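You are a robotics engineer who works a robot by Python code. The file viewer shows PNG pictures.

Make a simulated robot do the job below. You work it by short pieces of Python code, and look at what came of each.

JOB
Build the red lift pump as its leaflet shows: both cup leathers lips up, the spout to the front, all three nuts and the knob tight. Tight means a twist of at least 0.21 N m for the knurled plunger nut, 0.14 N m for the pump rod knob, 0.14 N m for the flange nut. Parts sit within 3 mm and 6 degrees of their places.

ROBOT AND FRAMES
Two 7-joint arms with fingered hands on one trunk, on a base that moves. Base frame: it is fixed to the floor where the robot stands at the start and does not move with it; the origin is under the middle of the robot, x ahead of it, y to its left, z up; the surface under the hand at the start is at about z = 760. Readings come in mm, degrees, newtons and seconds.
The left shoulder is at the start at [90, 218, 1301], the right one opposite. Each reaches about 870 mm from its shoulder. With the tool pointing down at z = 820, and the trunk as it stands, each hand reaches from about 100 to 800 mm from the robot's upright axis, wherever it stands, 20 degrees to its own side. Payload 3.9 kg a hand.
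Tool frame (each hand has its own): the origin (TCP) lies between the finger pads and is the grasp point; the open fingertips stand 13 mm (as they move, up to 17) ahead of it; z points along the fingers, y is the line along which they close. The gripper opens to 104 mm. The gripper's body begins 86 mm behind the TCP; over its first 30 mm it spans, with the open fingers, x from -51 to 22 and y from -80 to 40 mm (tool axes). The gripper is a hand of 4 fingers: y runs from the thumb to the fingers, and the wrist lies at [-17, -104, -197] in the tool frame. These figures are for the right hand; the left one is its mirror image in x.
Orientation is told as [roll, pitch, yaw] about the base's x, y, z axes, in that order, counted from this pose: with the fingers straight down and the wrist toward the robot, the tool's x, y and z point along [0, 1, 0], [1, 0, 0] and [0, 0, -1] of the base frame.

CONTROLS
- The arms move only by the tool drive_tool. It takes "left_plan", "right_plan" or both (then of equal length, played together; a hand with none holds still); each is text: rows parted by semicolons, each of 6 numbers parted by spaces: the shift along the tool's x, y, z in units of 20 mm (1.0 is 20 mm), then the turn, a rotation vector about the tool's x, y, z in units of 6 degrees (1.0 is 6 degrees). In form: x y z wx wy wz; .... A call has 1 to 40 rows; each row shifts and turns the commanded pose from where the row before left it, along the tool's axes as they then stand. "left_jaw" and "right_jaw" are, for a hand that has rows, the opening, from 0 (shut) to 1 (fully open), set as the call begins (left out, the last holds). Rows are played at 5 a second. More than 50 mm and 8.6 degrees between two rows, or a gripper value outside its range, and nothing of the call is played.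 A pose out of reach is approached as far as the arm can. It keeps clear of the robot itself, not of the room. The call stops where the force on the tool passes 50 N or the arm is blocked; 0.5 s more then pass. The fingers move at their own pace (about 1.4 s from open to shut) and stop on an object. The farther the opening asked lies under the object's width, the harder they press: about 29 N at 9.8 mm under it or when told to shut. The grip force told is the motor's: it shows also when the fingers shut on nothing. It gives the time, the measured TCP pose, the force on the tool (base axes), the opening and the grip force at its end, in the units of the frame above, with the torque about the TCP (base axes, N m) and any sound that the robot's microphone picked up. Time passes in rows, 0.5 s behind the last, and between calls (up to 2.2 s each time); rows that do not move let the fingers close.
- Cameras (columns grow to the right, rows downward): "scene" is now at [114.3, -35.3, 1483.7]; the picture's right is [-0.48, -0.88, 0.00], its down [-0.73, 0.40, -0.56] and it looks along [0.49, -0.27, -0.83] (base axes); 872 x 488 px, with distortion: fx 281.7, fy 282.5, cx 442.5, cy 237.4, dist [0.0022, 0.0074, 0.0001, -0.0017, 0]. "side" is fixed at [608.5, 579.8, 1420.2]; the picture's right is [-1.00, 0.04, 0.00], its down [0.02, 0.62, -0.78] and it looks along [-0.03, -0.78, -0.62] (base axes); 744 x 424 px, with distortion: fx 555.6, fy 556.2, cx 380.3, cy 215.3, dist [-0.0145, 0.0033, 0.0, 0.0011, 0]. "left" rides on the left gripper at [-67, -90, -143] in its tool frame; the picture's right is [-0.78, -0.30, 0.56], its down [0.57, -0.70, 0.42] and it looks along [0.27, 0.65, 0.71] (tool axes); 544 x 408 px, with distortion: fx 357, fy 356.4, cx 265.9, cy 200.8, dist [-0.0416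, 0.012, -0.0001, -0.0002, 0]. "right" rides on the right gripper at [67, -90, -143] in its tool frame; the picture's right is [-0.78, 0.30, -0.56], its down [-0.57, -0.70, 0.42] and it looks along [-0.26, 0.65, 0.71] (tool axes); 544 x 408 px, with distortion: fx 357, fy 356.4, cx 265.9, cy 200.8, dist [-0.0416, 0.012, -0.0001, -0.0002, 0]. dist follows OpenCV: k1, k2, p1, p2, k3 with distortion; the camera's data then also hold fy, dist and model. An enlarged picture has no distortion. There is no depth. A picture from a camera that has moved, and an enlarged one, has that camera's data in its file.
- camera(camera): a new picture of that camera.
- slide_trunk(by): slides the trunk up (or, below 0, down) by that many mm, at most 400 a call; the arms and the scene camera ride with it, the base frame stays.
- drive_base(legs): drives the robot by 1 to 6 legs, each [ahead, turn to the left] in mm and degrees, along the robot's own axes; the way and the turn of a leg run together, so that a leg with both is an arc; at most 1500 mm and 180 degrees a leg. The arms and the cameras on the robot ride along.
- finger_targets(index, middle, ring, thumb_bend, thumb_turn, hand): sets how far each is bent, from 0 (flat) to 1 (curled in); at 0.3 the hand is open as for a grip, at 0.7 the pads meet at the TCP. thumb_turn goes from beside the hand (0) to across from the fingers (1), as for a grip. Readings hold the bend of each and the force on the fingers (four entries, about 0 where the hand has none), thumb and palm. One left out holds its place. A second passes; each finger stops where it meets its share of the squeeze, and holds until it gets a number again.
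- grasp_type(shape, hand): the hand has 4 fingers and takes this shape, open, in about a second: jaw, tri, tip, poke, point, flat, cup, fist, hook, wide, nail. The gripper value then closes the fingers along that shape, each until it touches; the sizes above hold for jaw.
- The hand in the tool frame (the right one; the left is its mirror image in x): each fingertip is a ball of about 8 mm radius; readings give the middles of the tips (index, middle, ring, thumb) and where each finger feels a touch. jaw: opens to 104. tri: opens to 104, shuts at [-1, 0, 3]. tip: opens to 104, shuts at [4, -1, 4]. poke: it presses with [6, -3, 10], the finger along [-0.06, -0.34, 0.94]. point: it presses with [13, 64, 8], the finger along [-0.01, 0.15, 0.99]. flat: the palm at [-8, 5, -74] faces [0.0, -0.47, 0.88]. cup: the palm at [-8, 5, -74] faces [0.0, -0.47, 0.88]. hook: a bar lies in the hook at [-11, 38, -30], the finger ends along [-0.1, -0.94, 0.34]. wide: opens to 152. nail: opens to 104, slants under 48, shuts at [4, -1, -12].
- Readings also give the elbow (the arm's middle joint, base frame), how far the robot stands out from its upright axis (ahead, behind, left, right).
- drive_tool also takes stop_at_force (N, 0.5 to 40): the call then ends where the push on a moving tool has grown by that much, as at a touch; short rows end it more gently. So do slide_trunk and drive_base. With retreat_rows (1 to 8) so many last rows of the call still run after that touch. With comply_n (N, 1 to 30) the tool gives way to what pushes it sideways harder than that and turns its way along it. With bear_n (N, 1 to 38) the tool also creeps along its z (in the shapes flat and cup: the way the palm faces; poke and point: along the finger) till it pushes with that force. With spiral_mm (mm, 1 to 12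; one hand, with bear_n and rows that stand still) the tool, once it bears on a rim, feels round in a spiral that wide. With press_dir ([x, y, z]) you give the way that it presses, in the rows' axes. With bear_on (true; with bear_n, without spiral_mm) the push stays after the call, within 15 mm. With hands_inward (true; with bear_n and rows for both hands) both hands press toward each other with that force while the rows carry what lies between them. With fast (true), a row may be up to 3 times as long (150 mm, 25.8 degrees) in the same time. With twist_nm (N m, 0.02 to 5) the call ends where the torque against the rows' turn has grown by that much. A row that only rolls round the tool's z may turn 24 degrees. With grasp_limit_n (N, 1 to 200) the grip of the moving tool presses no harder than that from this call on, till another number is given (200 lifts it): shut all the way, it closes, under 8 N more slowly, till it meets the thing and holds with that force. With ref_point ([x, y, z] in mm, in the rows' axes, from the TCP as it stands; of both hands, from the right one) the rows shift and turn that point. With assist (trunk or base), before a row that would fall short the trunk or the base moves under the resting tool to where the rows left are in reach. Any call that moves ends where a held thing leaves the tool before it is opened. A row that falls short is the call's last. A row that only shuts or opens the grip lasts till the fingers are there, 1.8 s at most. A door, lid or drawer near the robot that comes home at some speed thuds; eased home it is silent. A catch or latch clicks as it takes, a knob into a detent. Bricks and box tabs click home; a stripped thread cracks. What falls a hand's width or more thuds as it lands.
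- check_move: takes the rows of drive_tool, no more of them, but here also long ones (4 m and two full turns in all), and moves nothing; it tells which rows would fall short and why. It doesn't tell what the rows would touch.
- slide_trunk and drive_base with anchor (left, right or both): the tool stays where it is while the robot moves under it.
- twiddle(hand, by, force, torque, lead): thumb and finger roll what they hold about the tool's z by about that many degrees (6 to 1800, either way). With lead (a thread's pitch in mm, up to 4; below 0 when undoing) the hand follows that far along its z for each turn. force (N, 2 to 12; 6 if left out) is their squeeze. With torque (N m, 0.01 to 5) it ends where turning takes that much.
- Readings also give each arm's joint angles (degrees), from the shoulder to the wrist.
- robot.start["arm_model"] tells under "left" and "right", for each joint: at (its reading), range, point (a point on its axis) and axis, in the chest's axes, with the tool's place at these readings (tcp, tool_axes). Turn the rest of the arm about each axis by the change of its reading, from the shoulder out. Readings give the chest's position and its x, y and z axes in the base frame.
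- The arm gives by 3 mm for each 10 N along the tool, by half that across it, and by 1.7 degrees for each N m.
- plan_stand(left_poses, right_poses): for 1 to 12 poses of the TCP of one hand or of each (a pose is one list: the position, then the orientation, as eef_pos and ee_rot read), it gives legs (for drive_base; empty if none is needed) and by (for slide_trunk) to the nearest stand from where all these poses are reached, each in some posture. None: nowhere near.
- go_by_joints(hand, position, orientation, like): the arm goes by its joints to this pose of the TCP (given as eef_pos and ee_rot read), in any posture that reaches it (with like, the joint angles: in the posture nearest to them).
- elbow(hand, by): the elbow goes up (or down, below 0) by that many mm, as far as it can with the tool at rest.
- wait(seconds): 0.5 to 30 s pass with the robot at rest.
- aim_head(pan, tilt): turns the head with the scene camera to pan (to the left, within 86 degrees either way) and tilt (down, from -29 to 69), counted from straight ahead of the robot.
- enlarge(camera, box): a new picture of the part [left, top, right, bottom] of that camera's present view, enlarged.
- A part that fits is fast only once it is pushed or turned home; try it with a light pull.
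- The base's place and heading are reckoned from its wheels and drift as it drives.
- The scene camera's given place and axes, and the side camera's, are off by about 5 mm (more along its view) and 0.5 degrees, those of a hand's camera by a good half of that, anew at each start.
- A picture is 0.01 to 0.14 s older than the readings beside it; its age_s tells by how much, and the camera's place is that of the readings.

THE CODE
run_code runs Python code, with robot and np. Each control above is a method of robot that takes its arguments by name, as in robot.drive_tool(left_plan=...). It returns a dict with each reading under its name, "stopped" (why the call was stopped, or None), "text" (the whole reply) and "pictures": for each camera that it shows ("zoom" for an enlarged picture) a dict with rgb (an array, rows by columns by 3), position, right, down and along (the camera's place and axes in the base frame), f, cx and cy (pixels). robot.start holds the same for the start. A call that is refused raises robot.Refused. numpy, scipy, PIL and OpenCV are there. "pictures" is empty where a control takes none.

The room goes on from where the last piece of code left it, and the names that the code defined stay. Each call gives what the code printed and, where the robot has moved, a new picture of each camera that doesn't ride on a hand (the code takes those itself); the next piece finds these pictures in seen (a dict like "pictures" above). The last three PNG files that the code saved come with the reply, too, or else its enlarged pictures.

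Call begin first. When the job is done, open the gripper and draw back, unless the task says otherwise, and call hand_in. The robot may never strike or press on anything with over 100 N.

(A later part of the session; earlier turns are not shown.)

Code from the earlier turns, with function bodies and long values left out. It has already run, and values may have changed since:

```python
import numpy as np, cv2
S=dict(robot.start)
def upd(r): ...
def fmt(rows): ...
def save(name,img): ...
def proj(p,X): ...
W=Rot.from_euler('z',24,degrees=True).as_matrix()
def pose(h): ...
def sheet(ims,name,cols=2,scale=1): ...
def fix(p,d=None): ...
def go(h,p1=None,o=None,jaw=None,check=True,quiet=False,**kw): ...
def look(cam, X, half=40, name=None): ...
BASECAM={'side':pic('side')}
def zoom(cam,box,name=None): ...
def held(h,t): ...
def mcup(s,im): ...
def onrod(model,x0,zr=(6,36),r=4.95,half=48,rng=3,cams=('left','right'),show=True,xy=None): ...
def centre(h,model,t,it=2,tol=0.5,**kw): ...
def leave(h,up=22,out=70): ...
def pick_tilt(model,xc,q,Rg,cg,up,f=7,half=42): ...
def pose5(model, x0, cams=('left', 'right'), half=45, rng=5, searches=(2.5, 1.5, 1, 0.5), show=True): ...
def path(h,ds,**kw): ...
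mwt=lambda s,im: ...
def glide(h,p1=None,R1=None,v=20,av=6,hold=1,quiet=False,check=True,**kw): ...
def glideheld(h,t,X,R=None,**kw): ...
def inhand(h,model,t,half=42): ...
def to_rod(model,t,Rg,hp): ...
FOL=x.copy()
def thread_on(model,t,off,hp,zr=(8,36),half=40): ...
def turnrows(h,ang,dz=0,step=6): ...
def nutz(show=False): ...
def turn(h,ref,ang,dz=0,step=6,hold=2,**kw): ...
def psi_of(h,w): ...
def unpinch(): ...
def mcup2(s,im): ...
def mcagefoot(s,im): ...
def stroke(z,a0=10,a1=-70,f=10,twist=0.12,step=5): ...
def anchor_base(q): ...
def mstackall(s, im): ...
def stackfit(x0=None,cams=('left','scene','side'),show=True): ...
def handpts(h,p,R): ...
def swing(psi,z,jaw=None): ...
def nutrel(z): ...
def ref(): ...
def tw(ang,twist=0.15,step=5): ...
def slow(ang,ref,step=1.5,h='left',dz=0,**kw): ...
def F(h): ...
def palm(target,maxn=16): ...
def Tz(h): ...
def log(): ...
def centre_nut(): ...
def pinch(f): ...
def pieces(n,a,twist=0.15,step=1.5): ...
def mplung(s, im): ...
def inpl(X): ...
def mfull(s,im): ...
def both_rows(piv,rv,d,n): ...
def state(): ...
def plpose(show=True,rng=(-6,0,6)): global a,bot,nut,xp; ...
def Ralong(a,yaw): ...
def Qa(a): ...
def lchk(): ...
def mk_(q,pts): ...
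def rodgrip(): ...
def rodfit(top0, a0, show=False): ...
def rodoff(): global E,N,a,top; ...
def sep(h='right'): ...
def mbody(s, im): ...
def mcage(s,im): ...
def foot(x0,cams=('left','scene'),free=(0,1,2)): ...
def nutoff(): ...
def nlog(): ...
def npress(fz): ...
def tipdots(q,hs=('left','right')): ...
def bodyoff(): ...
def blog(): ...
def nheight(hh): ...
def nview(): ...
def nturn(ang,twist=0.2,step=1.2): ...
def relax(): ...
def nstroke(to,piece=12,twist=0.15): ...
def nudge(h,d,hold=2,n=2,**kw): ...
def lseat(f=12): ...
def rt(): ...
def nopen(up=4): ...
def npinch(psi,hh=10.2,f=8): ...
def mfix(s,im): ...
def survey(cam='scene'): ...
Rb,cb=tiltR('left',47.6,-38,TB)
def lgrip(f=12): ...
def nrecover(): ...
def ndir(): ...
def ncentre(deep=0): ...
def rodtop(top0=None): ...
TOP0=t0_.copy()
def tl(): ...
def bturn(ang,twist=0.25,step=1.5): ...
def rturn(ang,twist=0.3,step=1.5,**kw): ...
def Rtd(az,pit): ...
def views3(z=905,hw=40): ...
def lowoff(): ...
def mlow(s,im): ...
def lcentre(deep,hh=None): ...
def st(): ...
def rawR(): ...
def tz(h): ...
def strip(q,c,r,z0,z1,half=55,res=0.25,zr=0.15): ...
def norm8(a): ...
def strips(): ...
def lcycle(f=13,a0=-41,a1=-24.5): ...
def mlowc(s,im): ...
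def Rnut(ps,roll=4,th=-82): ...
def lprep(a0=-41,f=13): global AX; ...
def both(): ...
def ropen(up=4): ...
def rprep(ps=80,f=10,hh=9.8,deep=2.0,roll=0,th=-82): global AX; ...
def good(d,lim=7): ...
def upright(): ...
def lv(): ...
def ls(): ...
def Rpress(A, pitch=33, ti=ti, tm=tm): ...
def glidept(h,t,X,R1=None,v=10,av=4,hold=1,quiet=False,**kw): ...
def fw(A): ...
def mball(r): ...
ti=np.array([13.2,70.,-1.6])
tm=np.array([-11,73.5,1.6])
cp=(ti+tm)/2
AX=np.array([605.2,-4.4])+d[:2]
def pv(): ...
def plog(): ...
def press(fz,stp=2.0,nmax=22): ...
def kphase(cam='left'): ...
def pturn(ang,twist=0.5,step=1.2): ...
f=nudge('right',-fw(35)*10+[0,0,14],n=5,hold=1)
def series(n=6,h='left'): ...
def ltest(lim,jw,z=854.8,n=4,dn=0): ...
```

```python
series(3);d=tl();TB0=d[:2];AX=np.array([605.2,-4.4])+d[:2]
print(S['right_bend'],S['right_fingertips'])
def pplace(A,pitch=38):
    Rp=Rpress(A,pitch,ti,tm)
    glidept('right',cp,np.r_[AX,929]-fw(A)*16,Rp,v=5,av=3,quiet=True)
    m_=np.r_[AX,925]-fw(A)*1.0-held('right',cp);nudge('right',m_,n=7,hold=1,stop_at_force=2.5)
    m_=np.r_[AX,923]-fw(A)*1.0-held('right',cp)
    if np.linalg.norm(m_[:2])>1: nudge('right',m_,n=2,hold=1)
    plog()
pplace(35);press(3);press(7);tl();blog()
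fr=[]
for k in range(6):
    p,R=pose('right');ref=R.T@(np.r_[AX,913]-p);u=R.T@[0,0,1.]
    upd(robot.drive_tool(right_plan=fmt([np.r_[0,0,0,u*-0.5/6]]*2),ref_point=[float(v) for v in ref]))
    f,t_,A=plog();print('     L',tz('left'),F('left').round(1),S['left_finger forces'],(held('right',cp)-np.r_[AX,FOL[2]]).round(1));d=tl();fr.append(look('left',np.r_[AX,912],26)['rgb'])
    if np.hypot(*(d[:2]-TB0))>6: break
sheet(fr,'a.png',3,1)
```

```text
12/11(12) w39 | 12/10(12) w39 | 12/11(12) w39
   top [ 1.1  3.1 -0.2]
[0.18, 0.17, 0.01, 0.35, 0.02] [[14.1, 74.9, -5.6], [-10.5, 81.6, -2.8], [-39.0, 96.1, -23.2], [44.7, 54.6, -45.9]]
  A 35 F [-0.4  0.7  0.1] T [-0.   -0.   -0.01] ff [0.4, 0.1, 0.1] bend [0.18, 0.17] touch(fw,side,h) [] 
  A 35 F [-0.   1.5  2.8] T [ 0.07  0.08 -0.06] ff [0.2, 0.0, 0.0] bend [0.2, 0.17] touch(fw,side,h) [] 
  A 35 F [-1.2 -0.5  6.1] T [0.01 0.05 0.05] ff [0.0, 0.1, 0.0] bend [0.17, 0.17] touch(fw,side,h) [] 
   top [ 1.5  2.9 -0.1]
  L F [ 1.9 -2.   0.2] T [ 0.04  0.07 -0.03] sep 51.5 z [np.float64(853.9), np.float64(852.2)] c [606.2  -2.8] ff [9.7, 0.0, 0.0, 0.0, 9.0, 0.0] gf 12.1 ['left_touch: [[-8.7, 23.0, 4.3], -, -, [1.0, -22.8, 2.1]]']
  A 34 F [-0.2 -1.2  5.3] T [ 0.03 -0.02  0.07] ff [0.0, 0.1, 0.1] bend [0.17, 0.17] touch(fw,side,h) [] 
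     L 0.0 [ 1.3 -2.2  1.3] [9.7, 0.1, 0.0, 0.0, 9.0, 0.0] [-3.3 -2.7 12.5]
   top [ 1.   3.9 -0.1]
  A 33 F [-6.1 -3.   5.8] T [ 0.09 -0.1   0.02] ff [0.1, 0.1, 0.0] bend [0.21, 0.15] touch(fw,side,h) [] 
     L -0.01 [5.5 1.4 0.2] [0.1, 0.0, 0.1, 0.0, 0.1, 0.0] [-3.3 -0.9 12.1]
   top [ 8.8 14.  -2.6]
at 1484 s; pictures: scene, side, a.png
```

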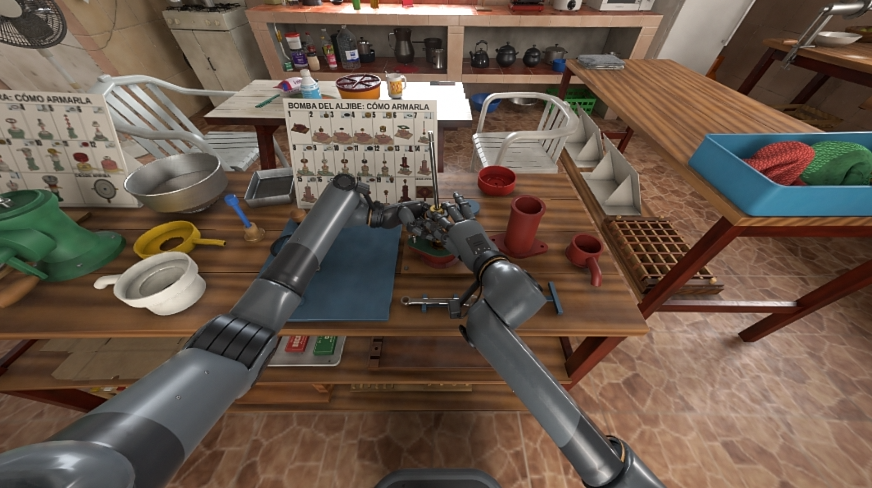

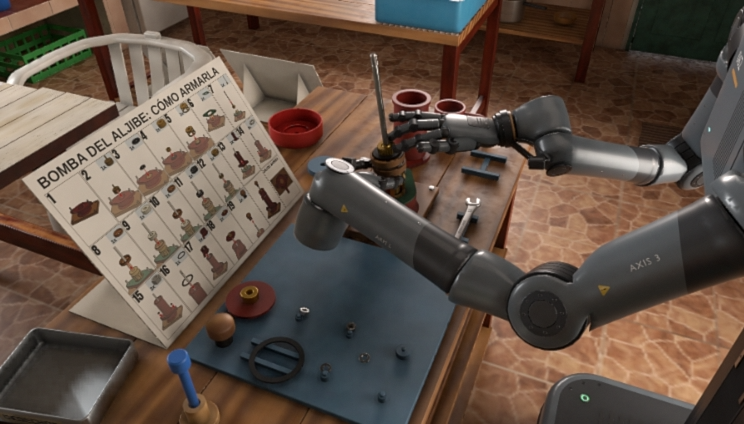

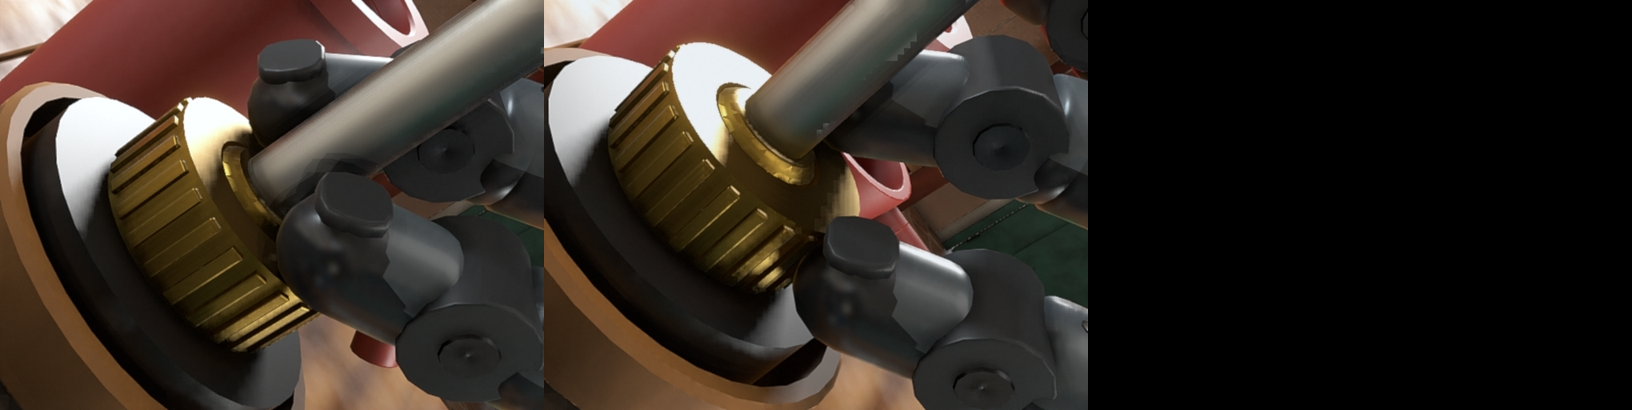

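```python
for k in range(3):
    f=nudge('right',-fw(35)*4.5+[0,0,2.0],n=4,hold=0);print(f.round(1),F('left').round(1))
f=nudge('right',-fw(35)*20+[0,0,20],n=7,hold=1);blog();tl()
go('left',jaw=0.5,check=False,quiet=True,hold=1,grasp_limit_n=200);d=tl()
for k in range(2):
    m_=np.r_[np.array([605.4,-5.6])+d[:2],854.8]-held('left',cb)
    if np.linalg.norm(m_)<1.0: break
    nudge('left',m_*0.8,n=2,hold=1)
for jw in(0.44,0.40,0.36,0.32,0.28):
    go('left',jaw=jw,check=False,hold=1,quiet=True);print(jw,round(jw*104,1),end='');series(4);d=tl()
    if S['left_finger_force']>19 or np.hypot(*d[:2])>7: break
blog()
save('a.png',look('right',np.r_[AX,856],40)['rgb'])
```

```text
[ 0.1 -0.6  1.8] [-1.1 -3.2  1. ]
[0.8 0.5 0.2] [-2.3 -7.1 -0.6]
[-0.3 -0.5 -0.3] [-2.3 -5.7 -0.8]
  L F [-1.9 -5.  -0.8] T [-0.09  0.01 -0.02] sep 49.1 z [np.float64(852.5), np.float64(849.8)] c [603.1  -5.9] ff [12.2, 1.8, 0.0, 0.1, 8.4, 0.1] gf 11.3 ['left_touch: [[-7.4, 22.1, 4.3], [10.2, 7.7, -28.2], -, [2.1, -22.0, 1.7]]']
   top [14.1 10.1 -4.8]
   top [ 1.7  2.1 -0.1]
0.44 45.8    0/1(0) w46 | 0/1(0) w46 | 0/1(0) w46 | 0/2(0) w46
   top [ 2.1  1.8 -0.2]
0.4 41.6    5/6(3) w42 | 4/5(7) w44 | 5/6(3) w42 | 5/6(6) w43
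   top [ 2.1  1.8 -0.2]
0.36 37.4    10/11(10) w41 | 10/11(10) w41 | 10/11(10) w41 | 10/11(10) w41
   top [ 2.   1.7 -0.2]
0.32 33.3    8/9(12) w41 | 17/18(22) w40 | 18/19(8) w38 | 9/10(14) w39
   top [ 2.2  1.6 -0.2]
0.28 29.1    14/14(13) w40 | 14/14(13) w40 | 14/14(13) w40 | 14/14(13) w40
   top [ 2.1  1.7 -0.2]
  L F [-1.5  0.6 -0.4] T [ 0.03 -0.01  0.02] sep 57.8 z [np.float64(854.7), np.float64(854.1)] c [608.2  -2.6] ff [13.7, 0.1, 0.1, 0.0, 14.4, 0.0] gf 13.1 ['left_touch: [[-8.3, 23.6, 4.5], -, -, [-0.9, -23.8, 3.2]]']
at 1510 s; pictures: scene, side, a.png
```

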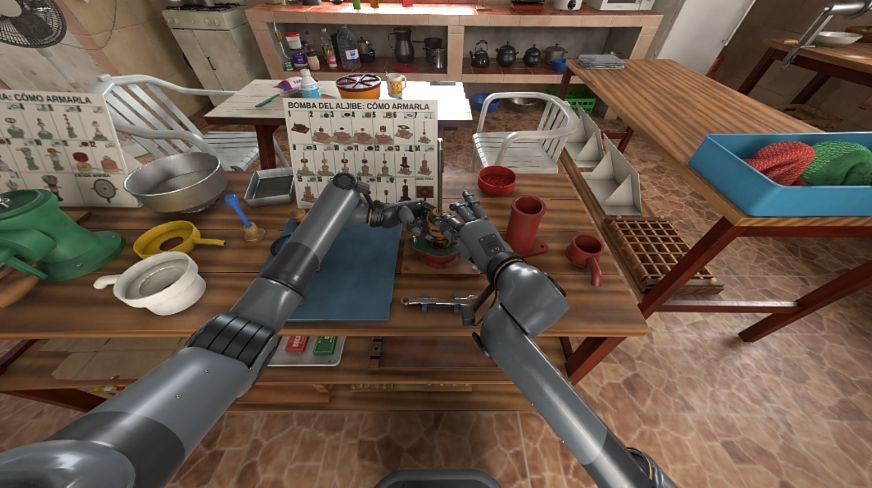

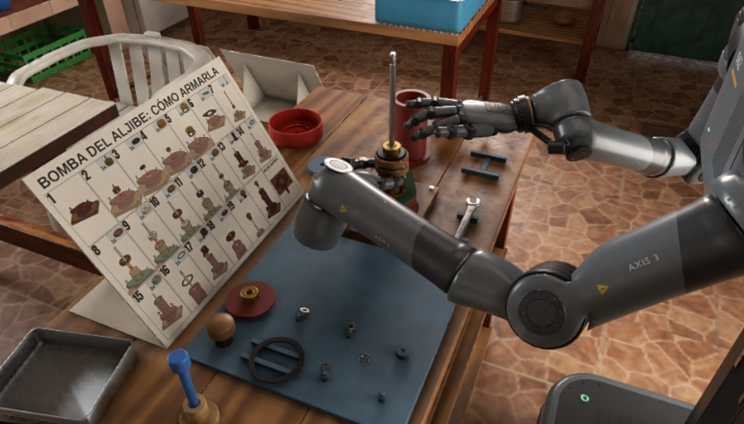

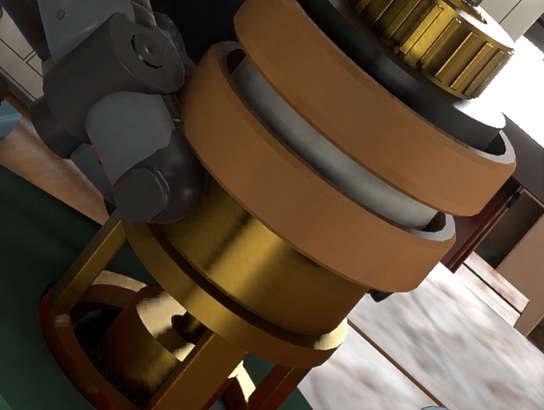

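```python
go('left',jaw=0.5,check=False,quiet=True,hold=1);d=tl();TB0=d[:2];AX=np.array([605.2,-4.4])+d[:2]
upd(robot.finger_targets(index=0.225,middle=0.225,ring=0.0,hand='right'));upd(robot.wait(seconds=0.5));print(S['right_bend'],S['right_fingertips'])
pplace(42,35);press(3);press(6);tl()
for k in range(5):
    upd(robot.wait(seconds=0.5));plog()
d=tl()
sheet(pv(),'a.png',2,1)
```

```text
top [ 2.   1.8 -0.1]
[0.23, 0.22, 0.01, 0.35, 0.02] [[13.3, 68.3, -2.3], [-11.1, 73.3, 1.9], [-39.0, 96.1, -23.2], [41.0, 55.9, -46.2]]
  A 42 F [ 0.6  1.1 -0.1] T [ 0.07 -0.02 -0.03] ff [0.1, 0.0, 0.0] bend [0.23, 0.22] touch(fw,side,h) [] 
  A 42 F [-0.1  0.2  4. ] T [ 0.    0.01 -0.02] ff [2.7, 1.4, 0.0] bend [0.22, 0.22] touch(fw,side,h) [[(-2.1), (13.1), (12.3)], [(-1.9), (-12.6), (13.5)]] 
  A 42 F [0.2 0.6 4.7] T [-0.05  0.05 -0.01] ff [0.0, 3.4, 0.1] bend [0.21, 0.22] touch(fw,side,h) [[(-1.9), (-13.2), (12.6)]] 
   top [ 2.2  1.7 -0.1]
  A 42 F [1.  0.2 4.3] T [ 0.06 -0.1   0.  ] ff [1.8, 2.7, 0.0] bend [0.22, 0.23] touch(fw,side,h) [[(-1.1), (12.8), (12.2)], [(-1.5), (-12.8), (13.2)]] 
  A 42 F [0.6 0.3 5.1] T [ 0.03  0.05 -0.05] ff [3.0, 2.5, 0.1] bend [0.23, 0.22] touch(fw,side,h) [[(-2.5), (11.7), (12.9)], [(-0.7), (-14.9), (11.9)]] 
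  A 42 F [0.5 0.2 4.4] T [ 0.06 -0.01  0.01] ff [3.7, 0.2, 0.1] bend [0.22, 0.21] touch(fw,side,h) [[(-0.6), (12.6), (11.4)]] 
  A 42 F [0. 0. 5.] T [-0.04 -0.   -0.05] ff [1.9, 3.6, 0.0] bend [0.22, 0.21] touch(fw,side,h) [[(-1.6), (12.3), (11.5)], [(0.1), (-14.0), (12.0)]] 
  A 42 F [0.4 0.4 5.8] T [ 0.03 -0.08  0.02] ff [1.1, 1.8, 0.1] bend [0.21, 0.22] touch(fw,side,h) [[(-0.9), (12.1), (11.6)], [(-1.1), (-12.6), (12.4)]] 
   top [ 2.1  1.6 -0.2]
at 1528 s; pictures: scene, side, a.png
```

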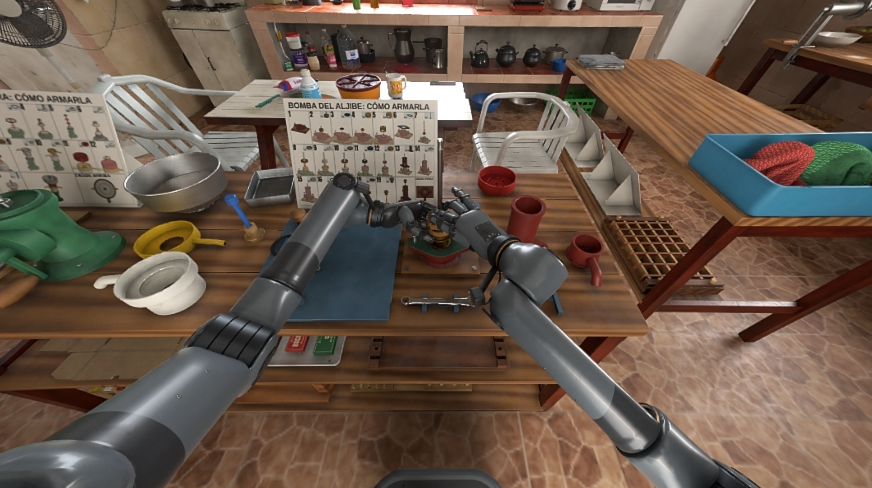

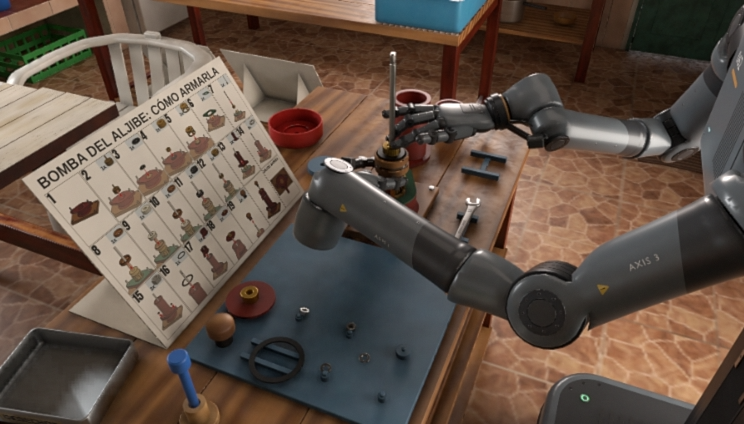

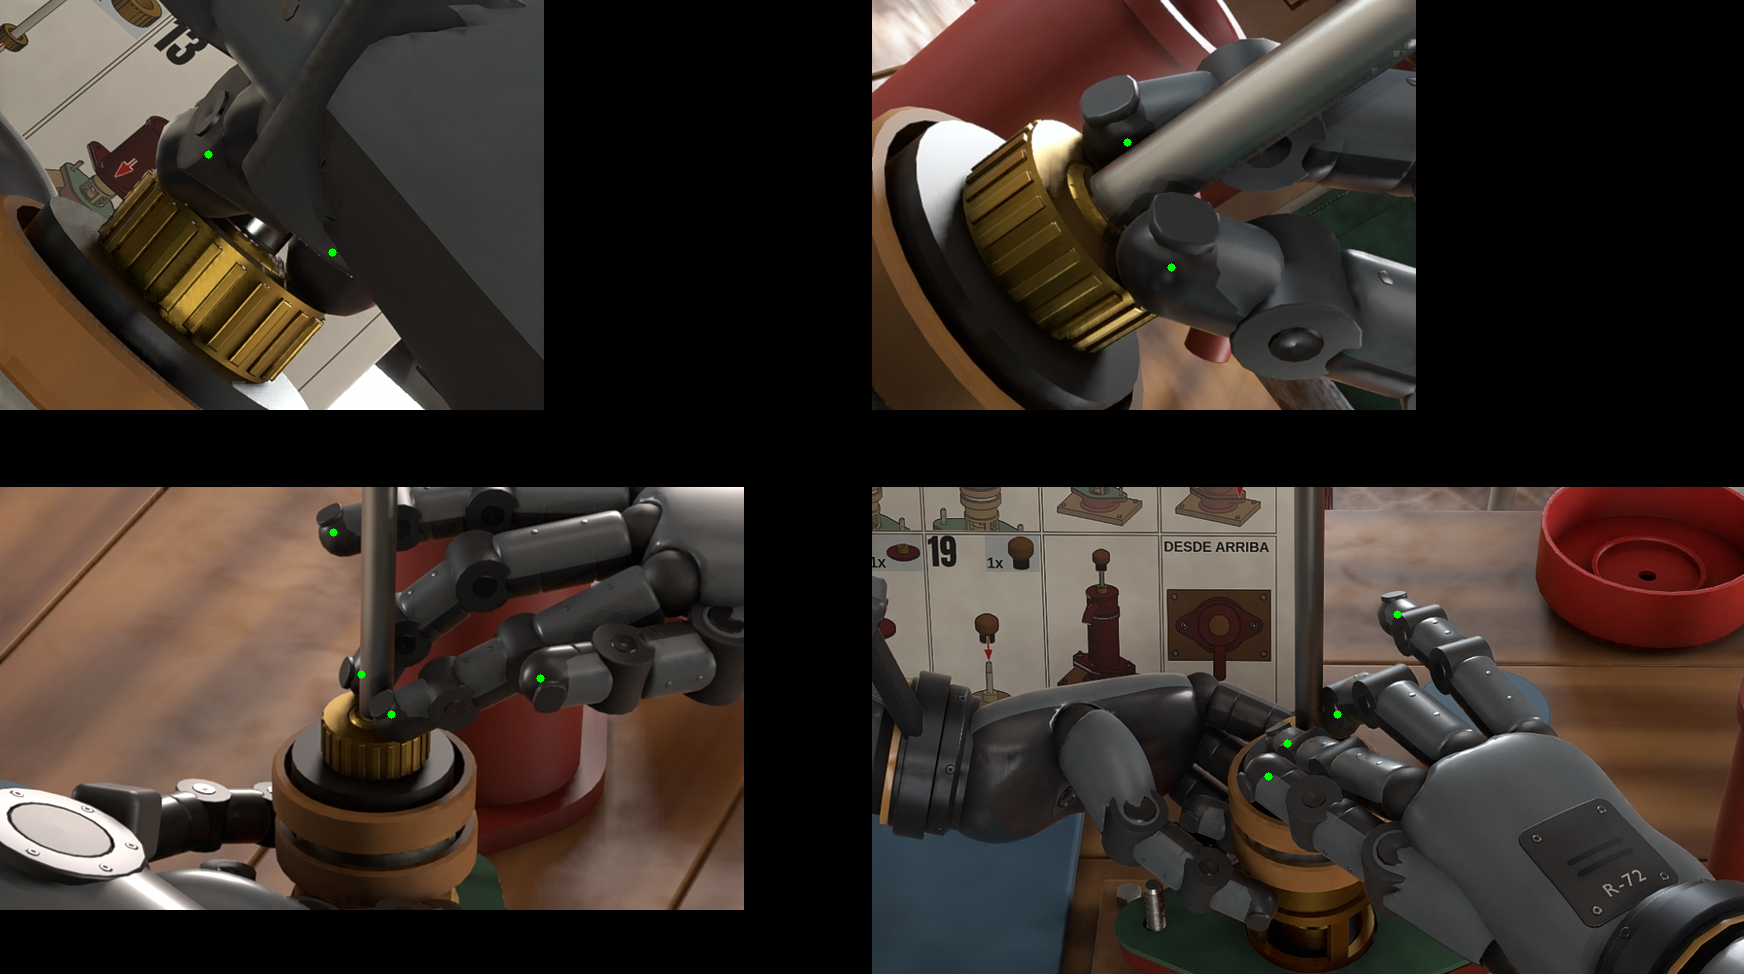

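```python
def frames(cam,box,n=6):
    o=[]
    for k in range(n):
        upd(robot.wait(seconds=0.5+0.013*k));o.append(zoom(cam,box)['rgb'])
    return o
b=fix(dict(BASECAM['left'],position=pose('left')[0]+pose('left')[1]@BASECAM['left']['tp'],**dict(zip(('right','down','along'),(pose('left')[1]@BASECAM['left']['tR'].T).T))))
uv=proj(b,np.r_[AX,895]);print(uv)
fr=frames('left',[uv[0]-100,uv[1]-75,uv[0]+100,uv[1]+75],6)
G=np.array([cv2.GaussianBlur(f.astype(np.float32).mean(2),(0,0),0.8) for f in fr]);G/=G.mean((1,2),keepdims=True)/G.mean()
sd=G.std(0);print(sd.mean(),sd.max())
fl=[cv2.calcOpticalFlowFarneback(G[0].astype(np.uint8),g.astype(np.uint8),None,0.5,3,31,3,7,1.5,0) for g in G[1:]]
mag=np.mean([np.linalg.norm(f,axis=2) for f in fl],0);print(np.percentile(mag,[50,90,99]))
sheet([fr[0],np.dstack([np.clip(sd*14,0,255).astype(np.uint8)]*3),np.dstack([np.clip(mag*80,0,255).astype(np.uint8)]*3)],'a.png',3,1.1)
```

```text
[330.85 234.35]
4.861663 101.301994
[ 0.83  5.79 16.64]
at 1531 s; pictures: scene, side, a.png
```

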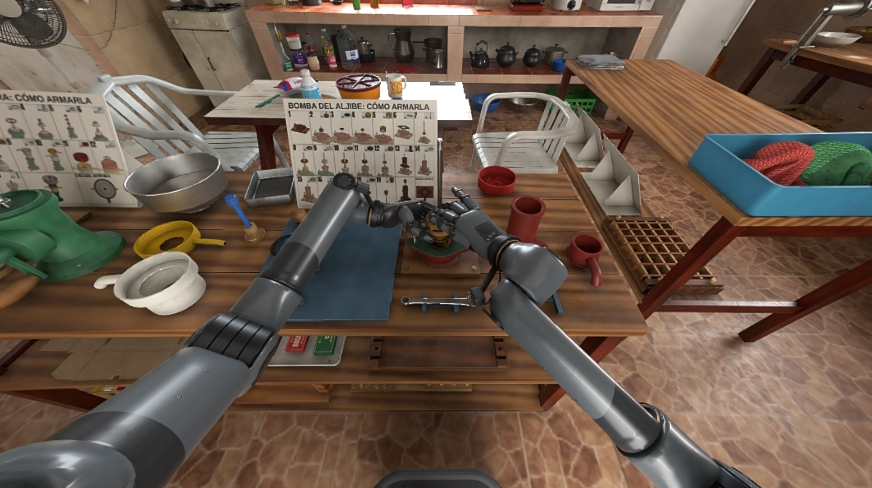

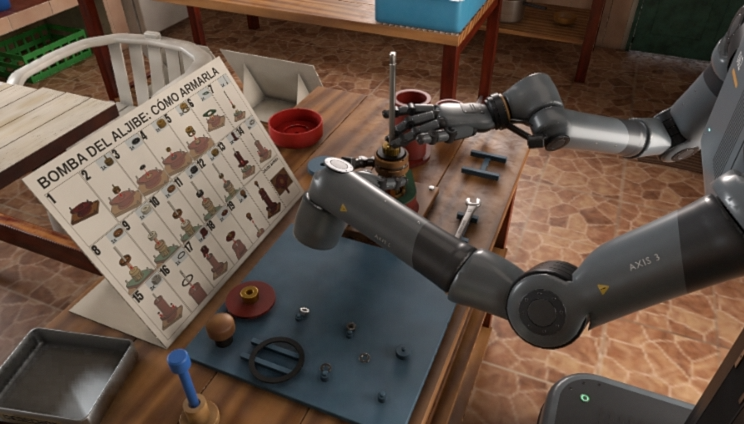

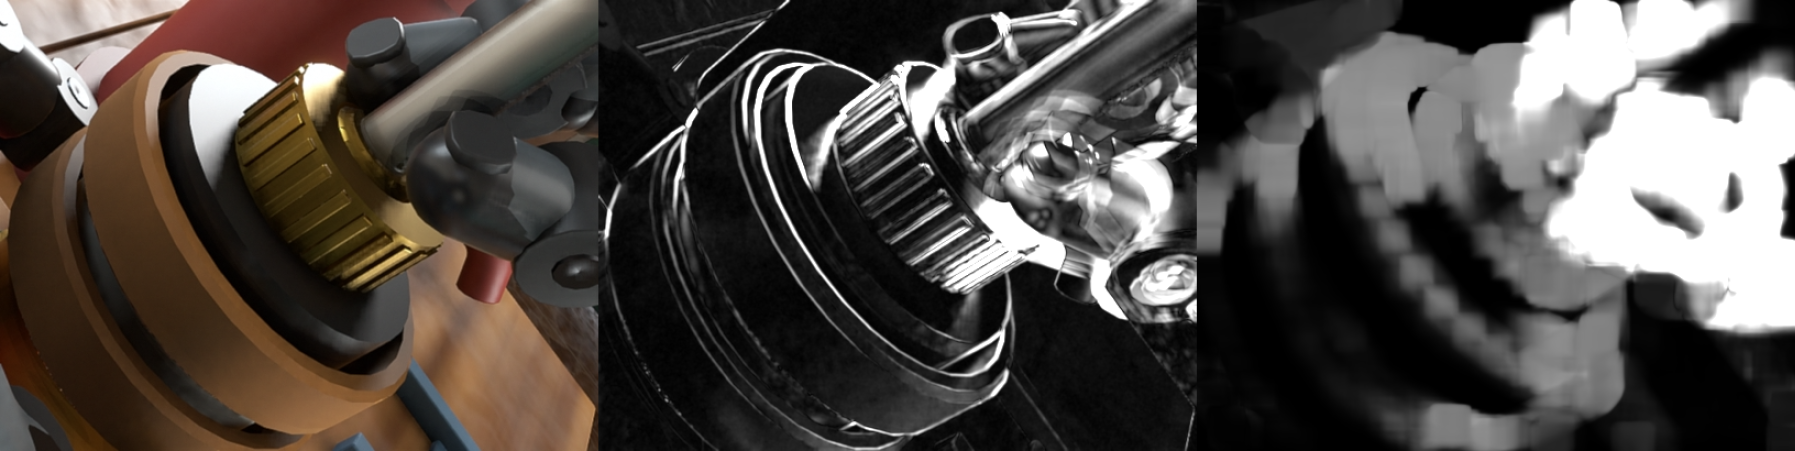

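```python
sheet(fr,'a.png',3,1.1);plog()
```

```text
A 42 F [-0.2 -0.4  3.5] T [-0.03 -0.06 -0.02] ff [0.0, 5.2, 0.0] bend [0.21, 0.21] touch(fw,side,h) [[(-0.6), (-13.0), (12.3)]]
at 1531 s; pictures: a.png
```

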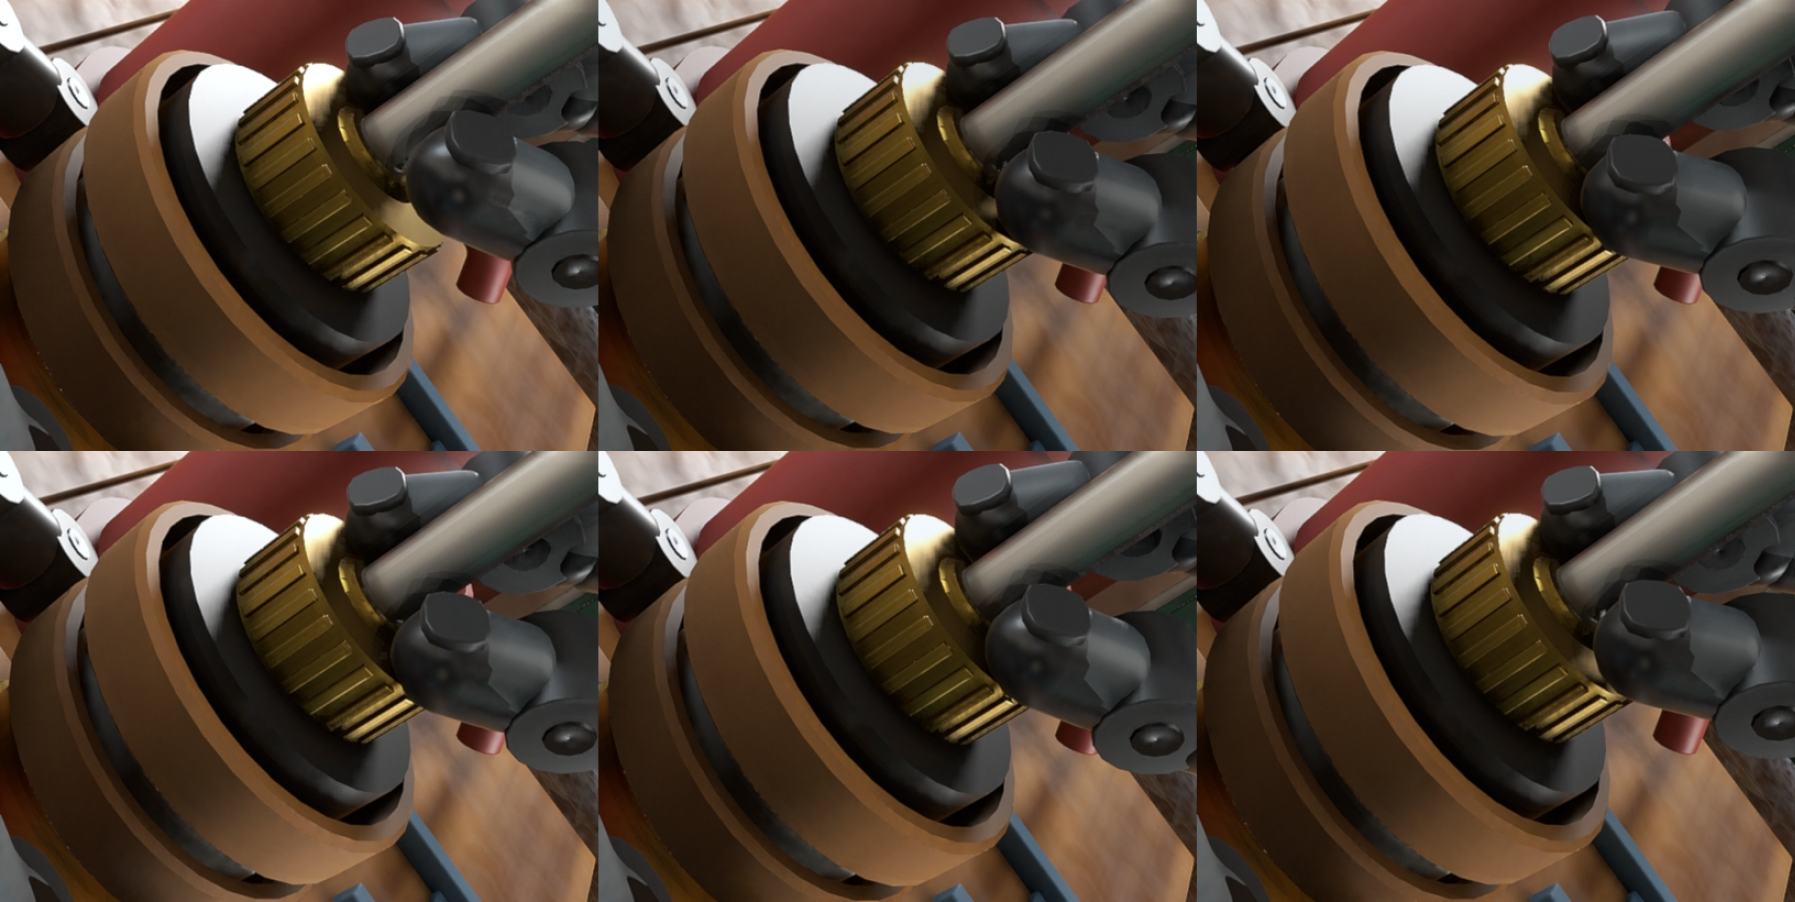

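```python
nudge('right',[0,0,12],n=5,hold=0);nudge('right',-fw(42)*30+[0,0,8],n=7,hold=0);tl()
CY=np.array([644.4,-210.3]);Ac=5
Rc_=Rpress(Ac,35,ti,tm);Xc=np.r_[CY,0]-fw(Ac)*33
glidept('right',cp,Xc+[0,0,945],Rc_,v=14,av=3)
glidept('right',cp,Xc+[0,0,915],Rc_,v=5,stop_at_force=2)
f=F('right')
for k in range(12):
    f=nudge('right',[0,0,-1.5],n=1,hold=1)
    if f[2]>4.5: break
print(held('right',cp))
for k in range(6):
    upd(robot.wait(seconds=0.5+0.013*k));print(F('right').round(1),S['right_torque'],S['right_finger forces'][:3],S['right_bend'][:2])
save('a.png',look('side',Xc+[0,0,905],50)['rgb'])
```

```text
top [ 2.1  1.7 -0.2]
  at [ 611.1 -212.6  946.6] F [ 0.2 -0.  -0.4] [-4.7, 19.2, -21.1, 130.4, -24.3, -58.2, 37.6] 
  at [ 612.7 -212.6  913.3] F [ 0.4  0.1 -0.3] [-7.9, 18.4, -21.8, 126.4, -28.6, -51.9, 41.0] 
[ 611.3  -214.01  906.75]
[-0.1 -0.   3.3] [-0.03, -0.13, 0.02] [2.4, 0.1, 0.0] [0.2, 0.2]
[-0.2 -0.1  2.5] [-0.16, -0.24, -0.01] [0.0, 3.5, 0.1] [0.22, 0.21]
[-0.8 -0.4  4.9] [-0.17, -0.22, -0.01] [0.7, 3.8, 0.0] [0.21, 0.22]
[-0.3 -0.1  2.9] [-0.07, -0.22, 0.02] [2.5, 1.2, 0.1] [0.21, 0.22]
[-1.2  0.3  4.5] [-0.26, -0.31, -0.01] [0.5, 4.9, 0.1] [0.22, 0.22]
[-0.6  0.4  2.8] [-0.06, -0.13, -0.01] [0.0, 2.4, 0.1] [0.18, 0.21]
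at 1550 s; pictures: scene, side, a.png
```

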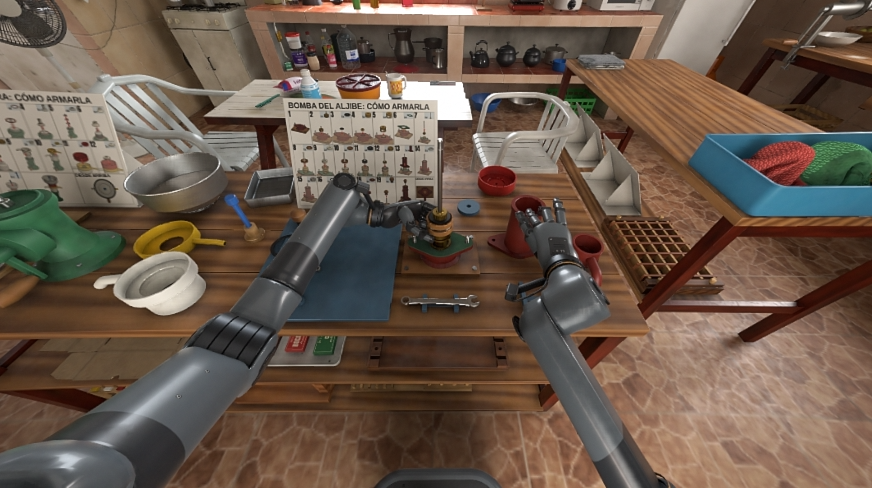

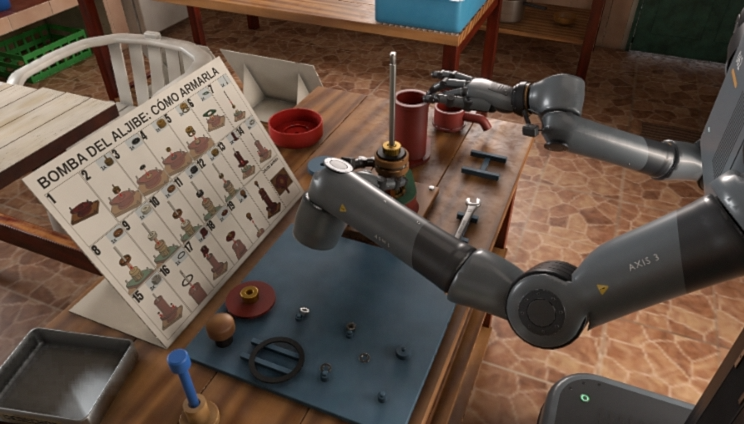

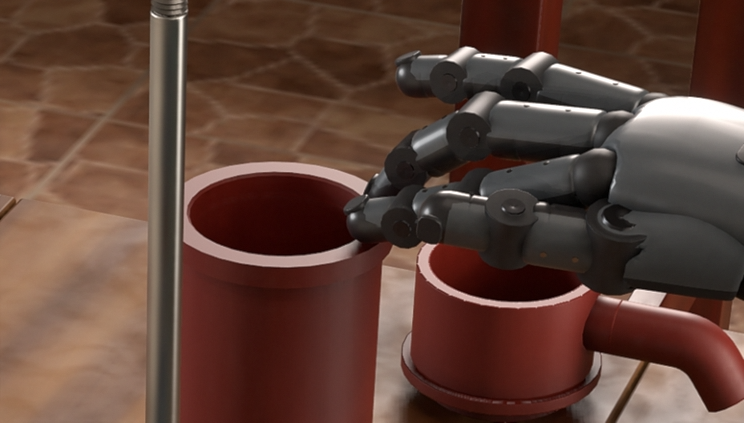

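```python
nudge('right',[0,0,35],n=6,hold=0)
upd(robot.grasp_type(shape='wide',hand='right'));print(S['right_bend'],S['right_fingertips'])
go('right',jaw=0.86,check=False,quiet=True,hold=2);print(S['right_bend'],S['right_fingertips'],S['right_gripper_width'])
p,R=pose('right');print([(p+R@np.array(t)).round(0) for t in S['right_fingertips']])
save('a.png',look('side',Xc+[-30,0,880],110)['rgb'])
```

```text
[0.13, 0.16, 0.1, 0.0, 0.92] [[14.6, 83.5, -13.5], [-10.8, 82.4, -12.3], [-37.9, 85.9, -18.5], [6.7, -77.7, -9.1]]
[0.24, 0.23, 0.21, 0.01, 0.97] [[14.2, 69.7, -3.6], [-11.6, 72.2, -4.2], [-36.2, 72.5, -8.0], [0.4, -71.0, -4.1]] 130.4
[array([ 610., -200.,  939.]), array([ 609., -226.,  941.]), array([ 604., -250.,  945.]), array([ 494., -203.,  858.])]
at 1555 s; pictures: scene, side, a.png
```

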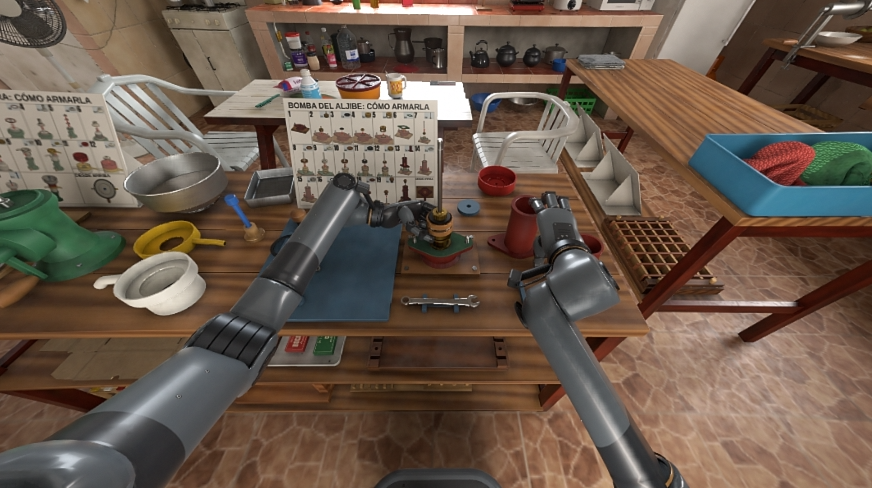

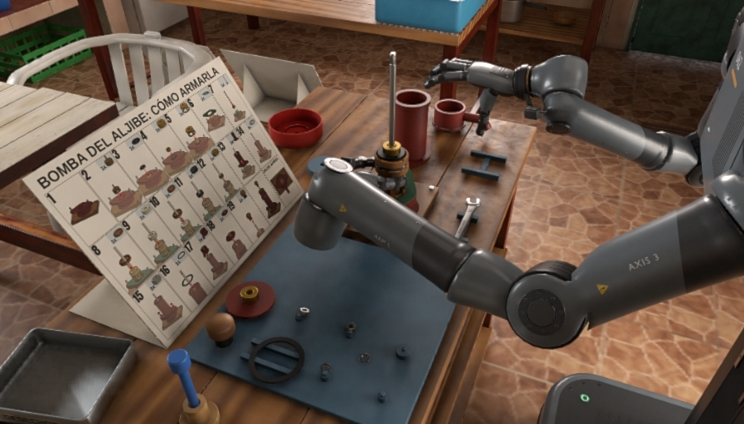

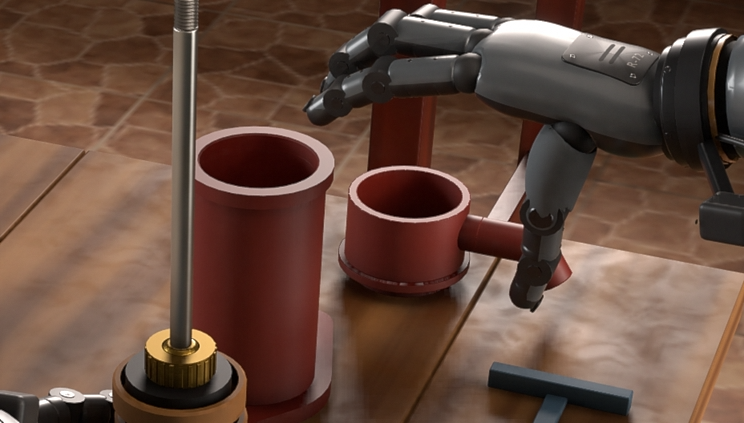

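```python
def samp(n=5):
    o=[]
    for k in range(n):
        upd(robot.wait(seconds=0.5+0.013*k));ff=S['right_finger forces'];o.append('%.1f/%.1f F%.1f b%.2f/%.2f'%(ff[0],ff[1],S['right_contact_force'][2],*S['right_bend'][:2]))
    print('   ',' | '.join(o))
def pressz(fz,stp=1.5,nmax=16):
    f=F('right')
    for k in range(nmax):
        if f[2]>fz-0.8: break
        f=nudge('right',np.r_[np.clip(f[:2]*0.3,-1,1)*(np.hypot(*f[:2])>1.5),-stp],n=1,hold=1)
        if np.hypot(*f[:2])>5: break
    print('  F',f.round(1),'h',held('right',cp)[2].round(1))
ti=np.array([14.0,69.7,-3.6]);tm=np.array([-11.4,72.2,-4.0]);cp=(ti+tm)/2
glidept('right',cp,Xc+[0,0,914],Rpress(Ac,35,ti,tm),v=5,stop_at_force=2)
pressz(5);samp();pressz(12);samp()
save('a.png',look('side',Xc+[0,0,905],50)['rgb'])
```

```text
at [ 611.  -213.3  913.2] F [ 0.5 -0.3 -0.6] [-9.3, 23.8, -17.8, 128.4, -13.6, -46.0, 38.3] 
  F [ 1.4 -0.7  5. ] h 903.4
    0.8/5.1 F5.5 b0.22/0.22 | 0.7/5.4 F6.6 b0.22/0.22 | 0.6/5.7 F7.1 b0.23/0.23 | 0.7/5.8 F5.7 b0.23/0.23 | 0.4/6.2 F6.1 b0.23/0.22
  F [ 0.7 -0.6 11.8] h 902.5
    1.3/10.1 F11.3 b0.22/0.22 | 1.6/10.4 F11.8 b0.23/0.22 | 2.1/10.0 F12.0 b0.22/0.22 | 2.1/10.1 F12.5 b0.22/0.22 | 1.3/11.2 F12.6 b0.22/0.22
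at 1571 s; pictures: scene, side, a.png
```

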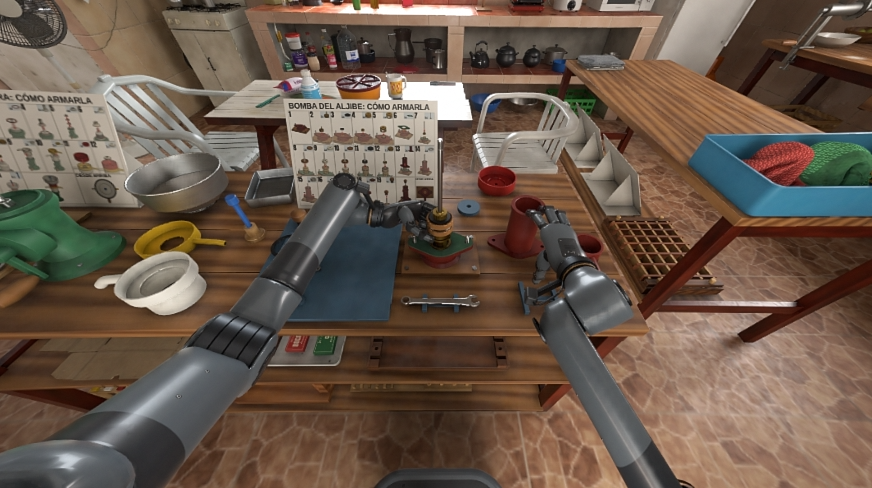

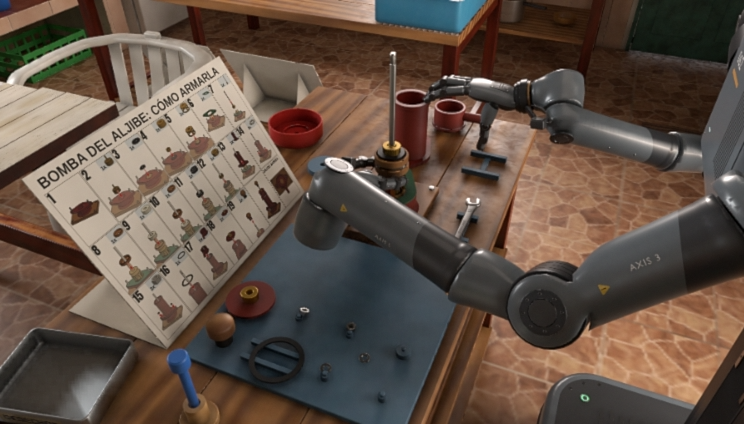

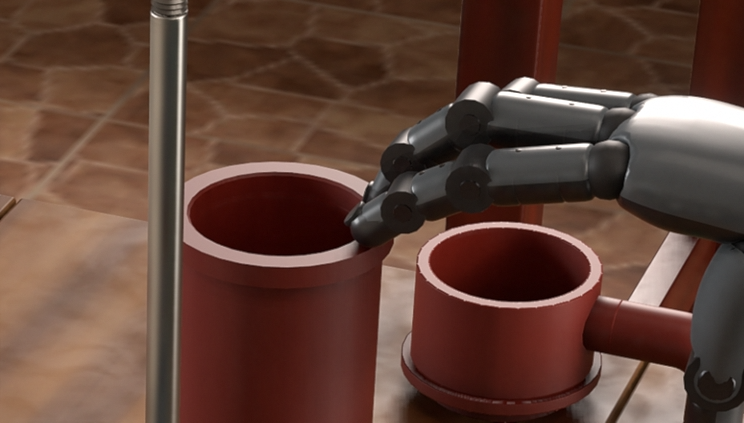

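```python
def curA():
    e=pose('right')[1]@(ti-tm);return np.degrees(np.arctan2(e[1],e[0]))-90
def rotabout(h,axis,ang,ref,n=2,hold=1,d=(0,0,0),**kw):
    R=pose(h)[1];u=R.T@np.array(axis,float);dd=R.T@np.array(d,float)
    return upd(robot.drive_tool(**{h+'_plan':fmt([np.r_[dd/20/n,u*ang/6/n]]*n+[np.zeros(6)]*hold)},ref_point=[float(v) for v in ref],**kw))
def balance(tol=2.0,g=0.22,nmax=6):
    for k in range(nmax):
        ff=S['right_finger forces'];df=ff[1]-ff[0]
        if abs(df)<tol: break
        # index lies to the left of the fingers' heading: lowering it is a negative turn about the heading
        rotabout('right',fw(curA()),-np.clip(df*g,-2.5,2.5),cp);print('    ff',S['right_finger forces'][:2],F('right').round(1))
def tq(X):
    p,R=pose('right');T=W@np.array(S['right_torque']);return (T+np.cross((p-X)/1000,W@np.array(S['right_contact_force'])))
balance();pressz(16);balance();samp(3)
X0=held('right',cp)
for k in range(6):
    rotabout('right',[0,0,1],-3,cp,n=3);print('  A %.0f'%curA(),'T',tq(X0).round(2),'F',F('right').round(1),S['right_finger forces'][:2])
    if np.hypot(*F('right')[:2])>6: break
save('a.png',look('side',Xc+[0,0,905],50)['rgb'])
```

```text
ff [1.9, 10.4] [ 1.9  0.5 12. ]
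    ff [1.6, 10.2] [-0.1  0.2 11.1]
    ff [3.3, 8.7] [ 1.4 -1.4 11.7]
    ff [4.2, 7.2] [ 2.  -1.4 11.1]
    ff [5.4, 6.0] [-0.3 -1.1 11.6]
  F [ 1.6 -0.5 18.4] h 902.2
    ff [10.9, 7.0] [ 1.7 -1.  17.3]
    ff [11.5, 6.8] [ 1.5  0.1 17.9]
    ff [11.3, 7.2] [ 3.1 -0.7 19.3]
    ff [11.0, 7.5] [ 2.1 -0.3 17.9]
    ff [9.9, 8.5] [ 2.9 -0.4 18.8]
    9.8/8.4 F18.2 b0.23/0.22 | 9.8/8.5 F18.3 b0.22/0.22 | 10.9/7.4 F18.2 b0.22/0.22
  A 2 T [ 0.02 -0.02  0.02] F [ 2.5 -1.2 19.7] [10.6, 9.1]
  A -1 T [0.04 0.08 0.09] F [ 0.9 -0.9 20.3] [11.2, 8.2]
  A -4 T [-0.07 -0.01  0.11] F [-1.3 -1.6 18.2] [10.5, 7.9]
  A -7 T [ 0.04 -0.04  0.01] F [-1.4 -0.4 18.5] [9.4, 8.1]
  A -10 T [ 0.05 -0.   -0.02] F [-3.2 -1.  16.8] [9.6, 7.5]
  A -13 T [ 0.01 -0.05 -0.  ] F [-3.  -0.6 16.3] [9.9, 6.8]
at 1590 s; pictures: scene, side, a.png
```

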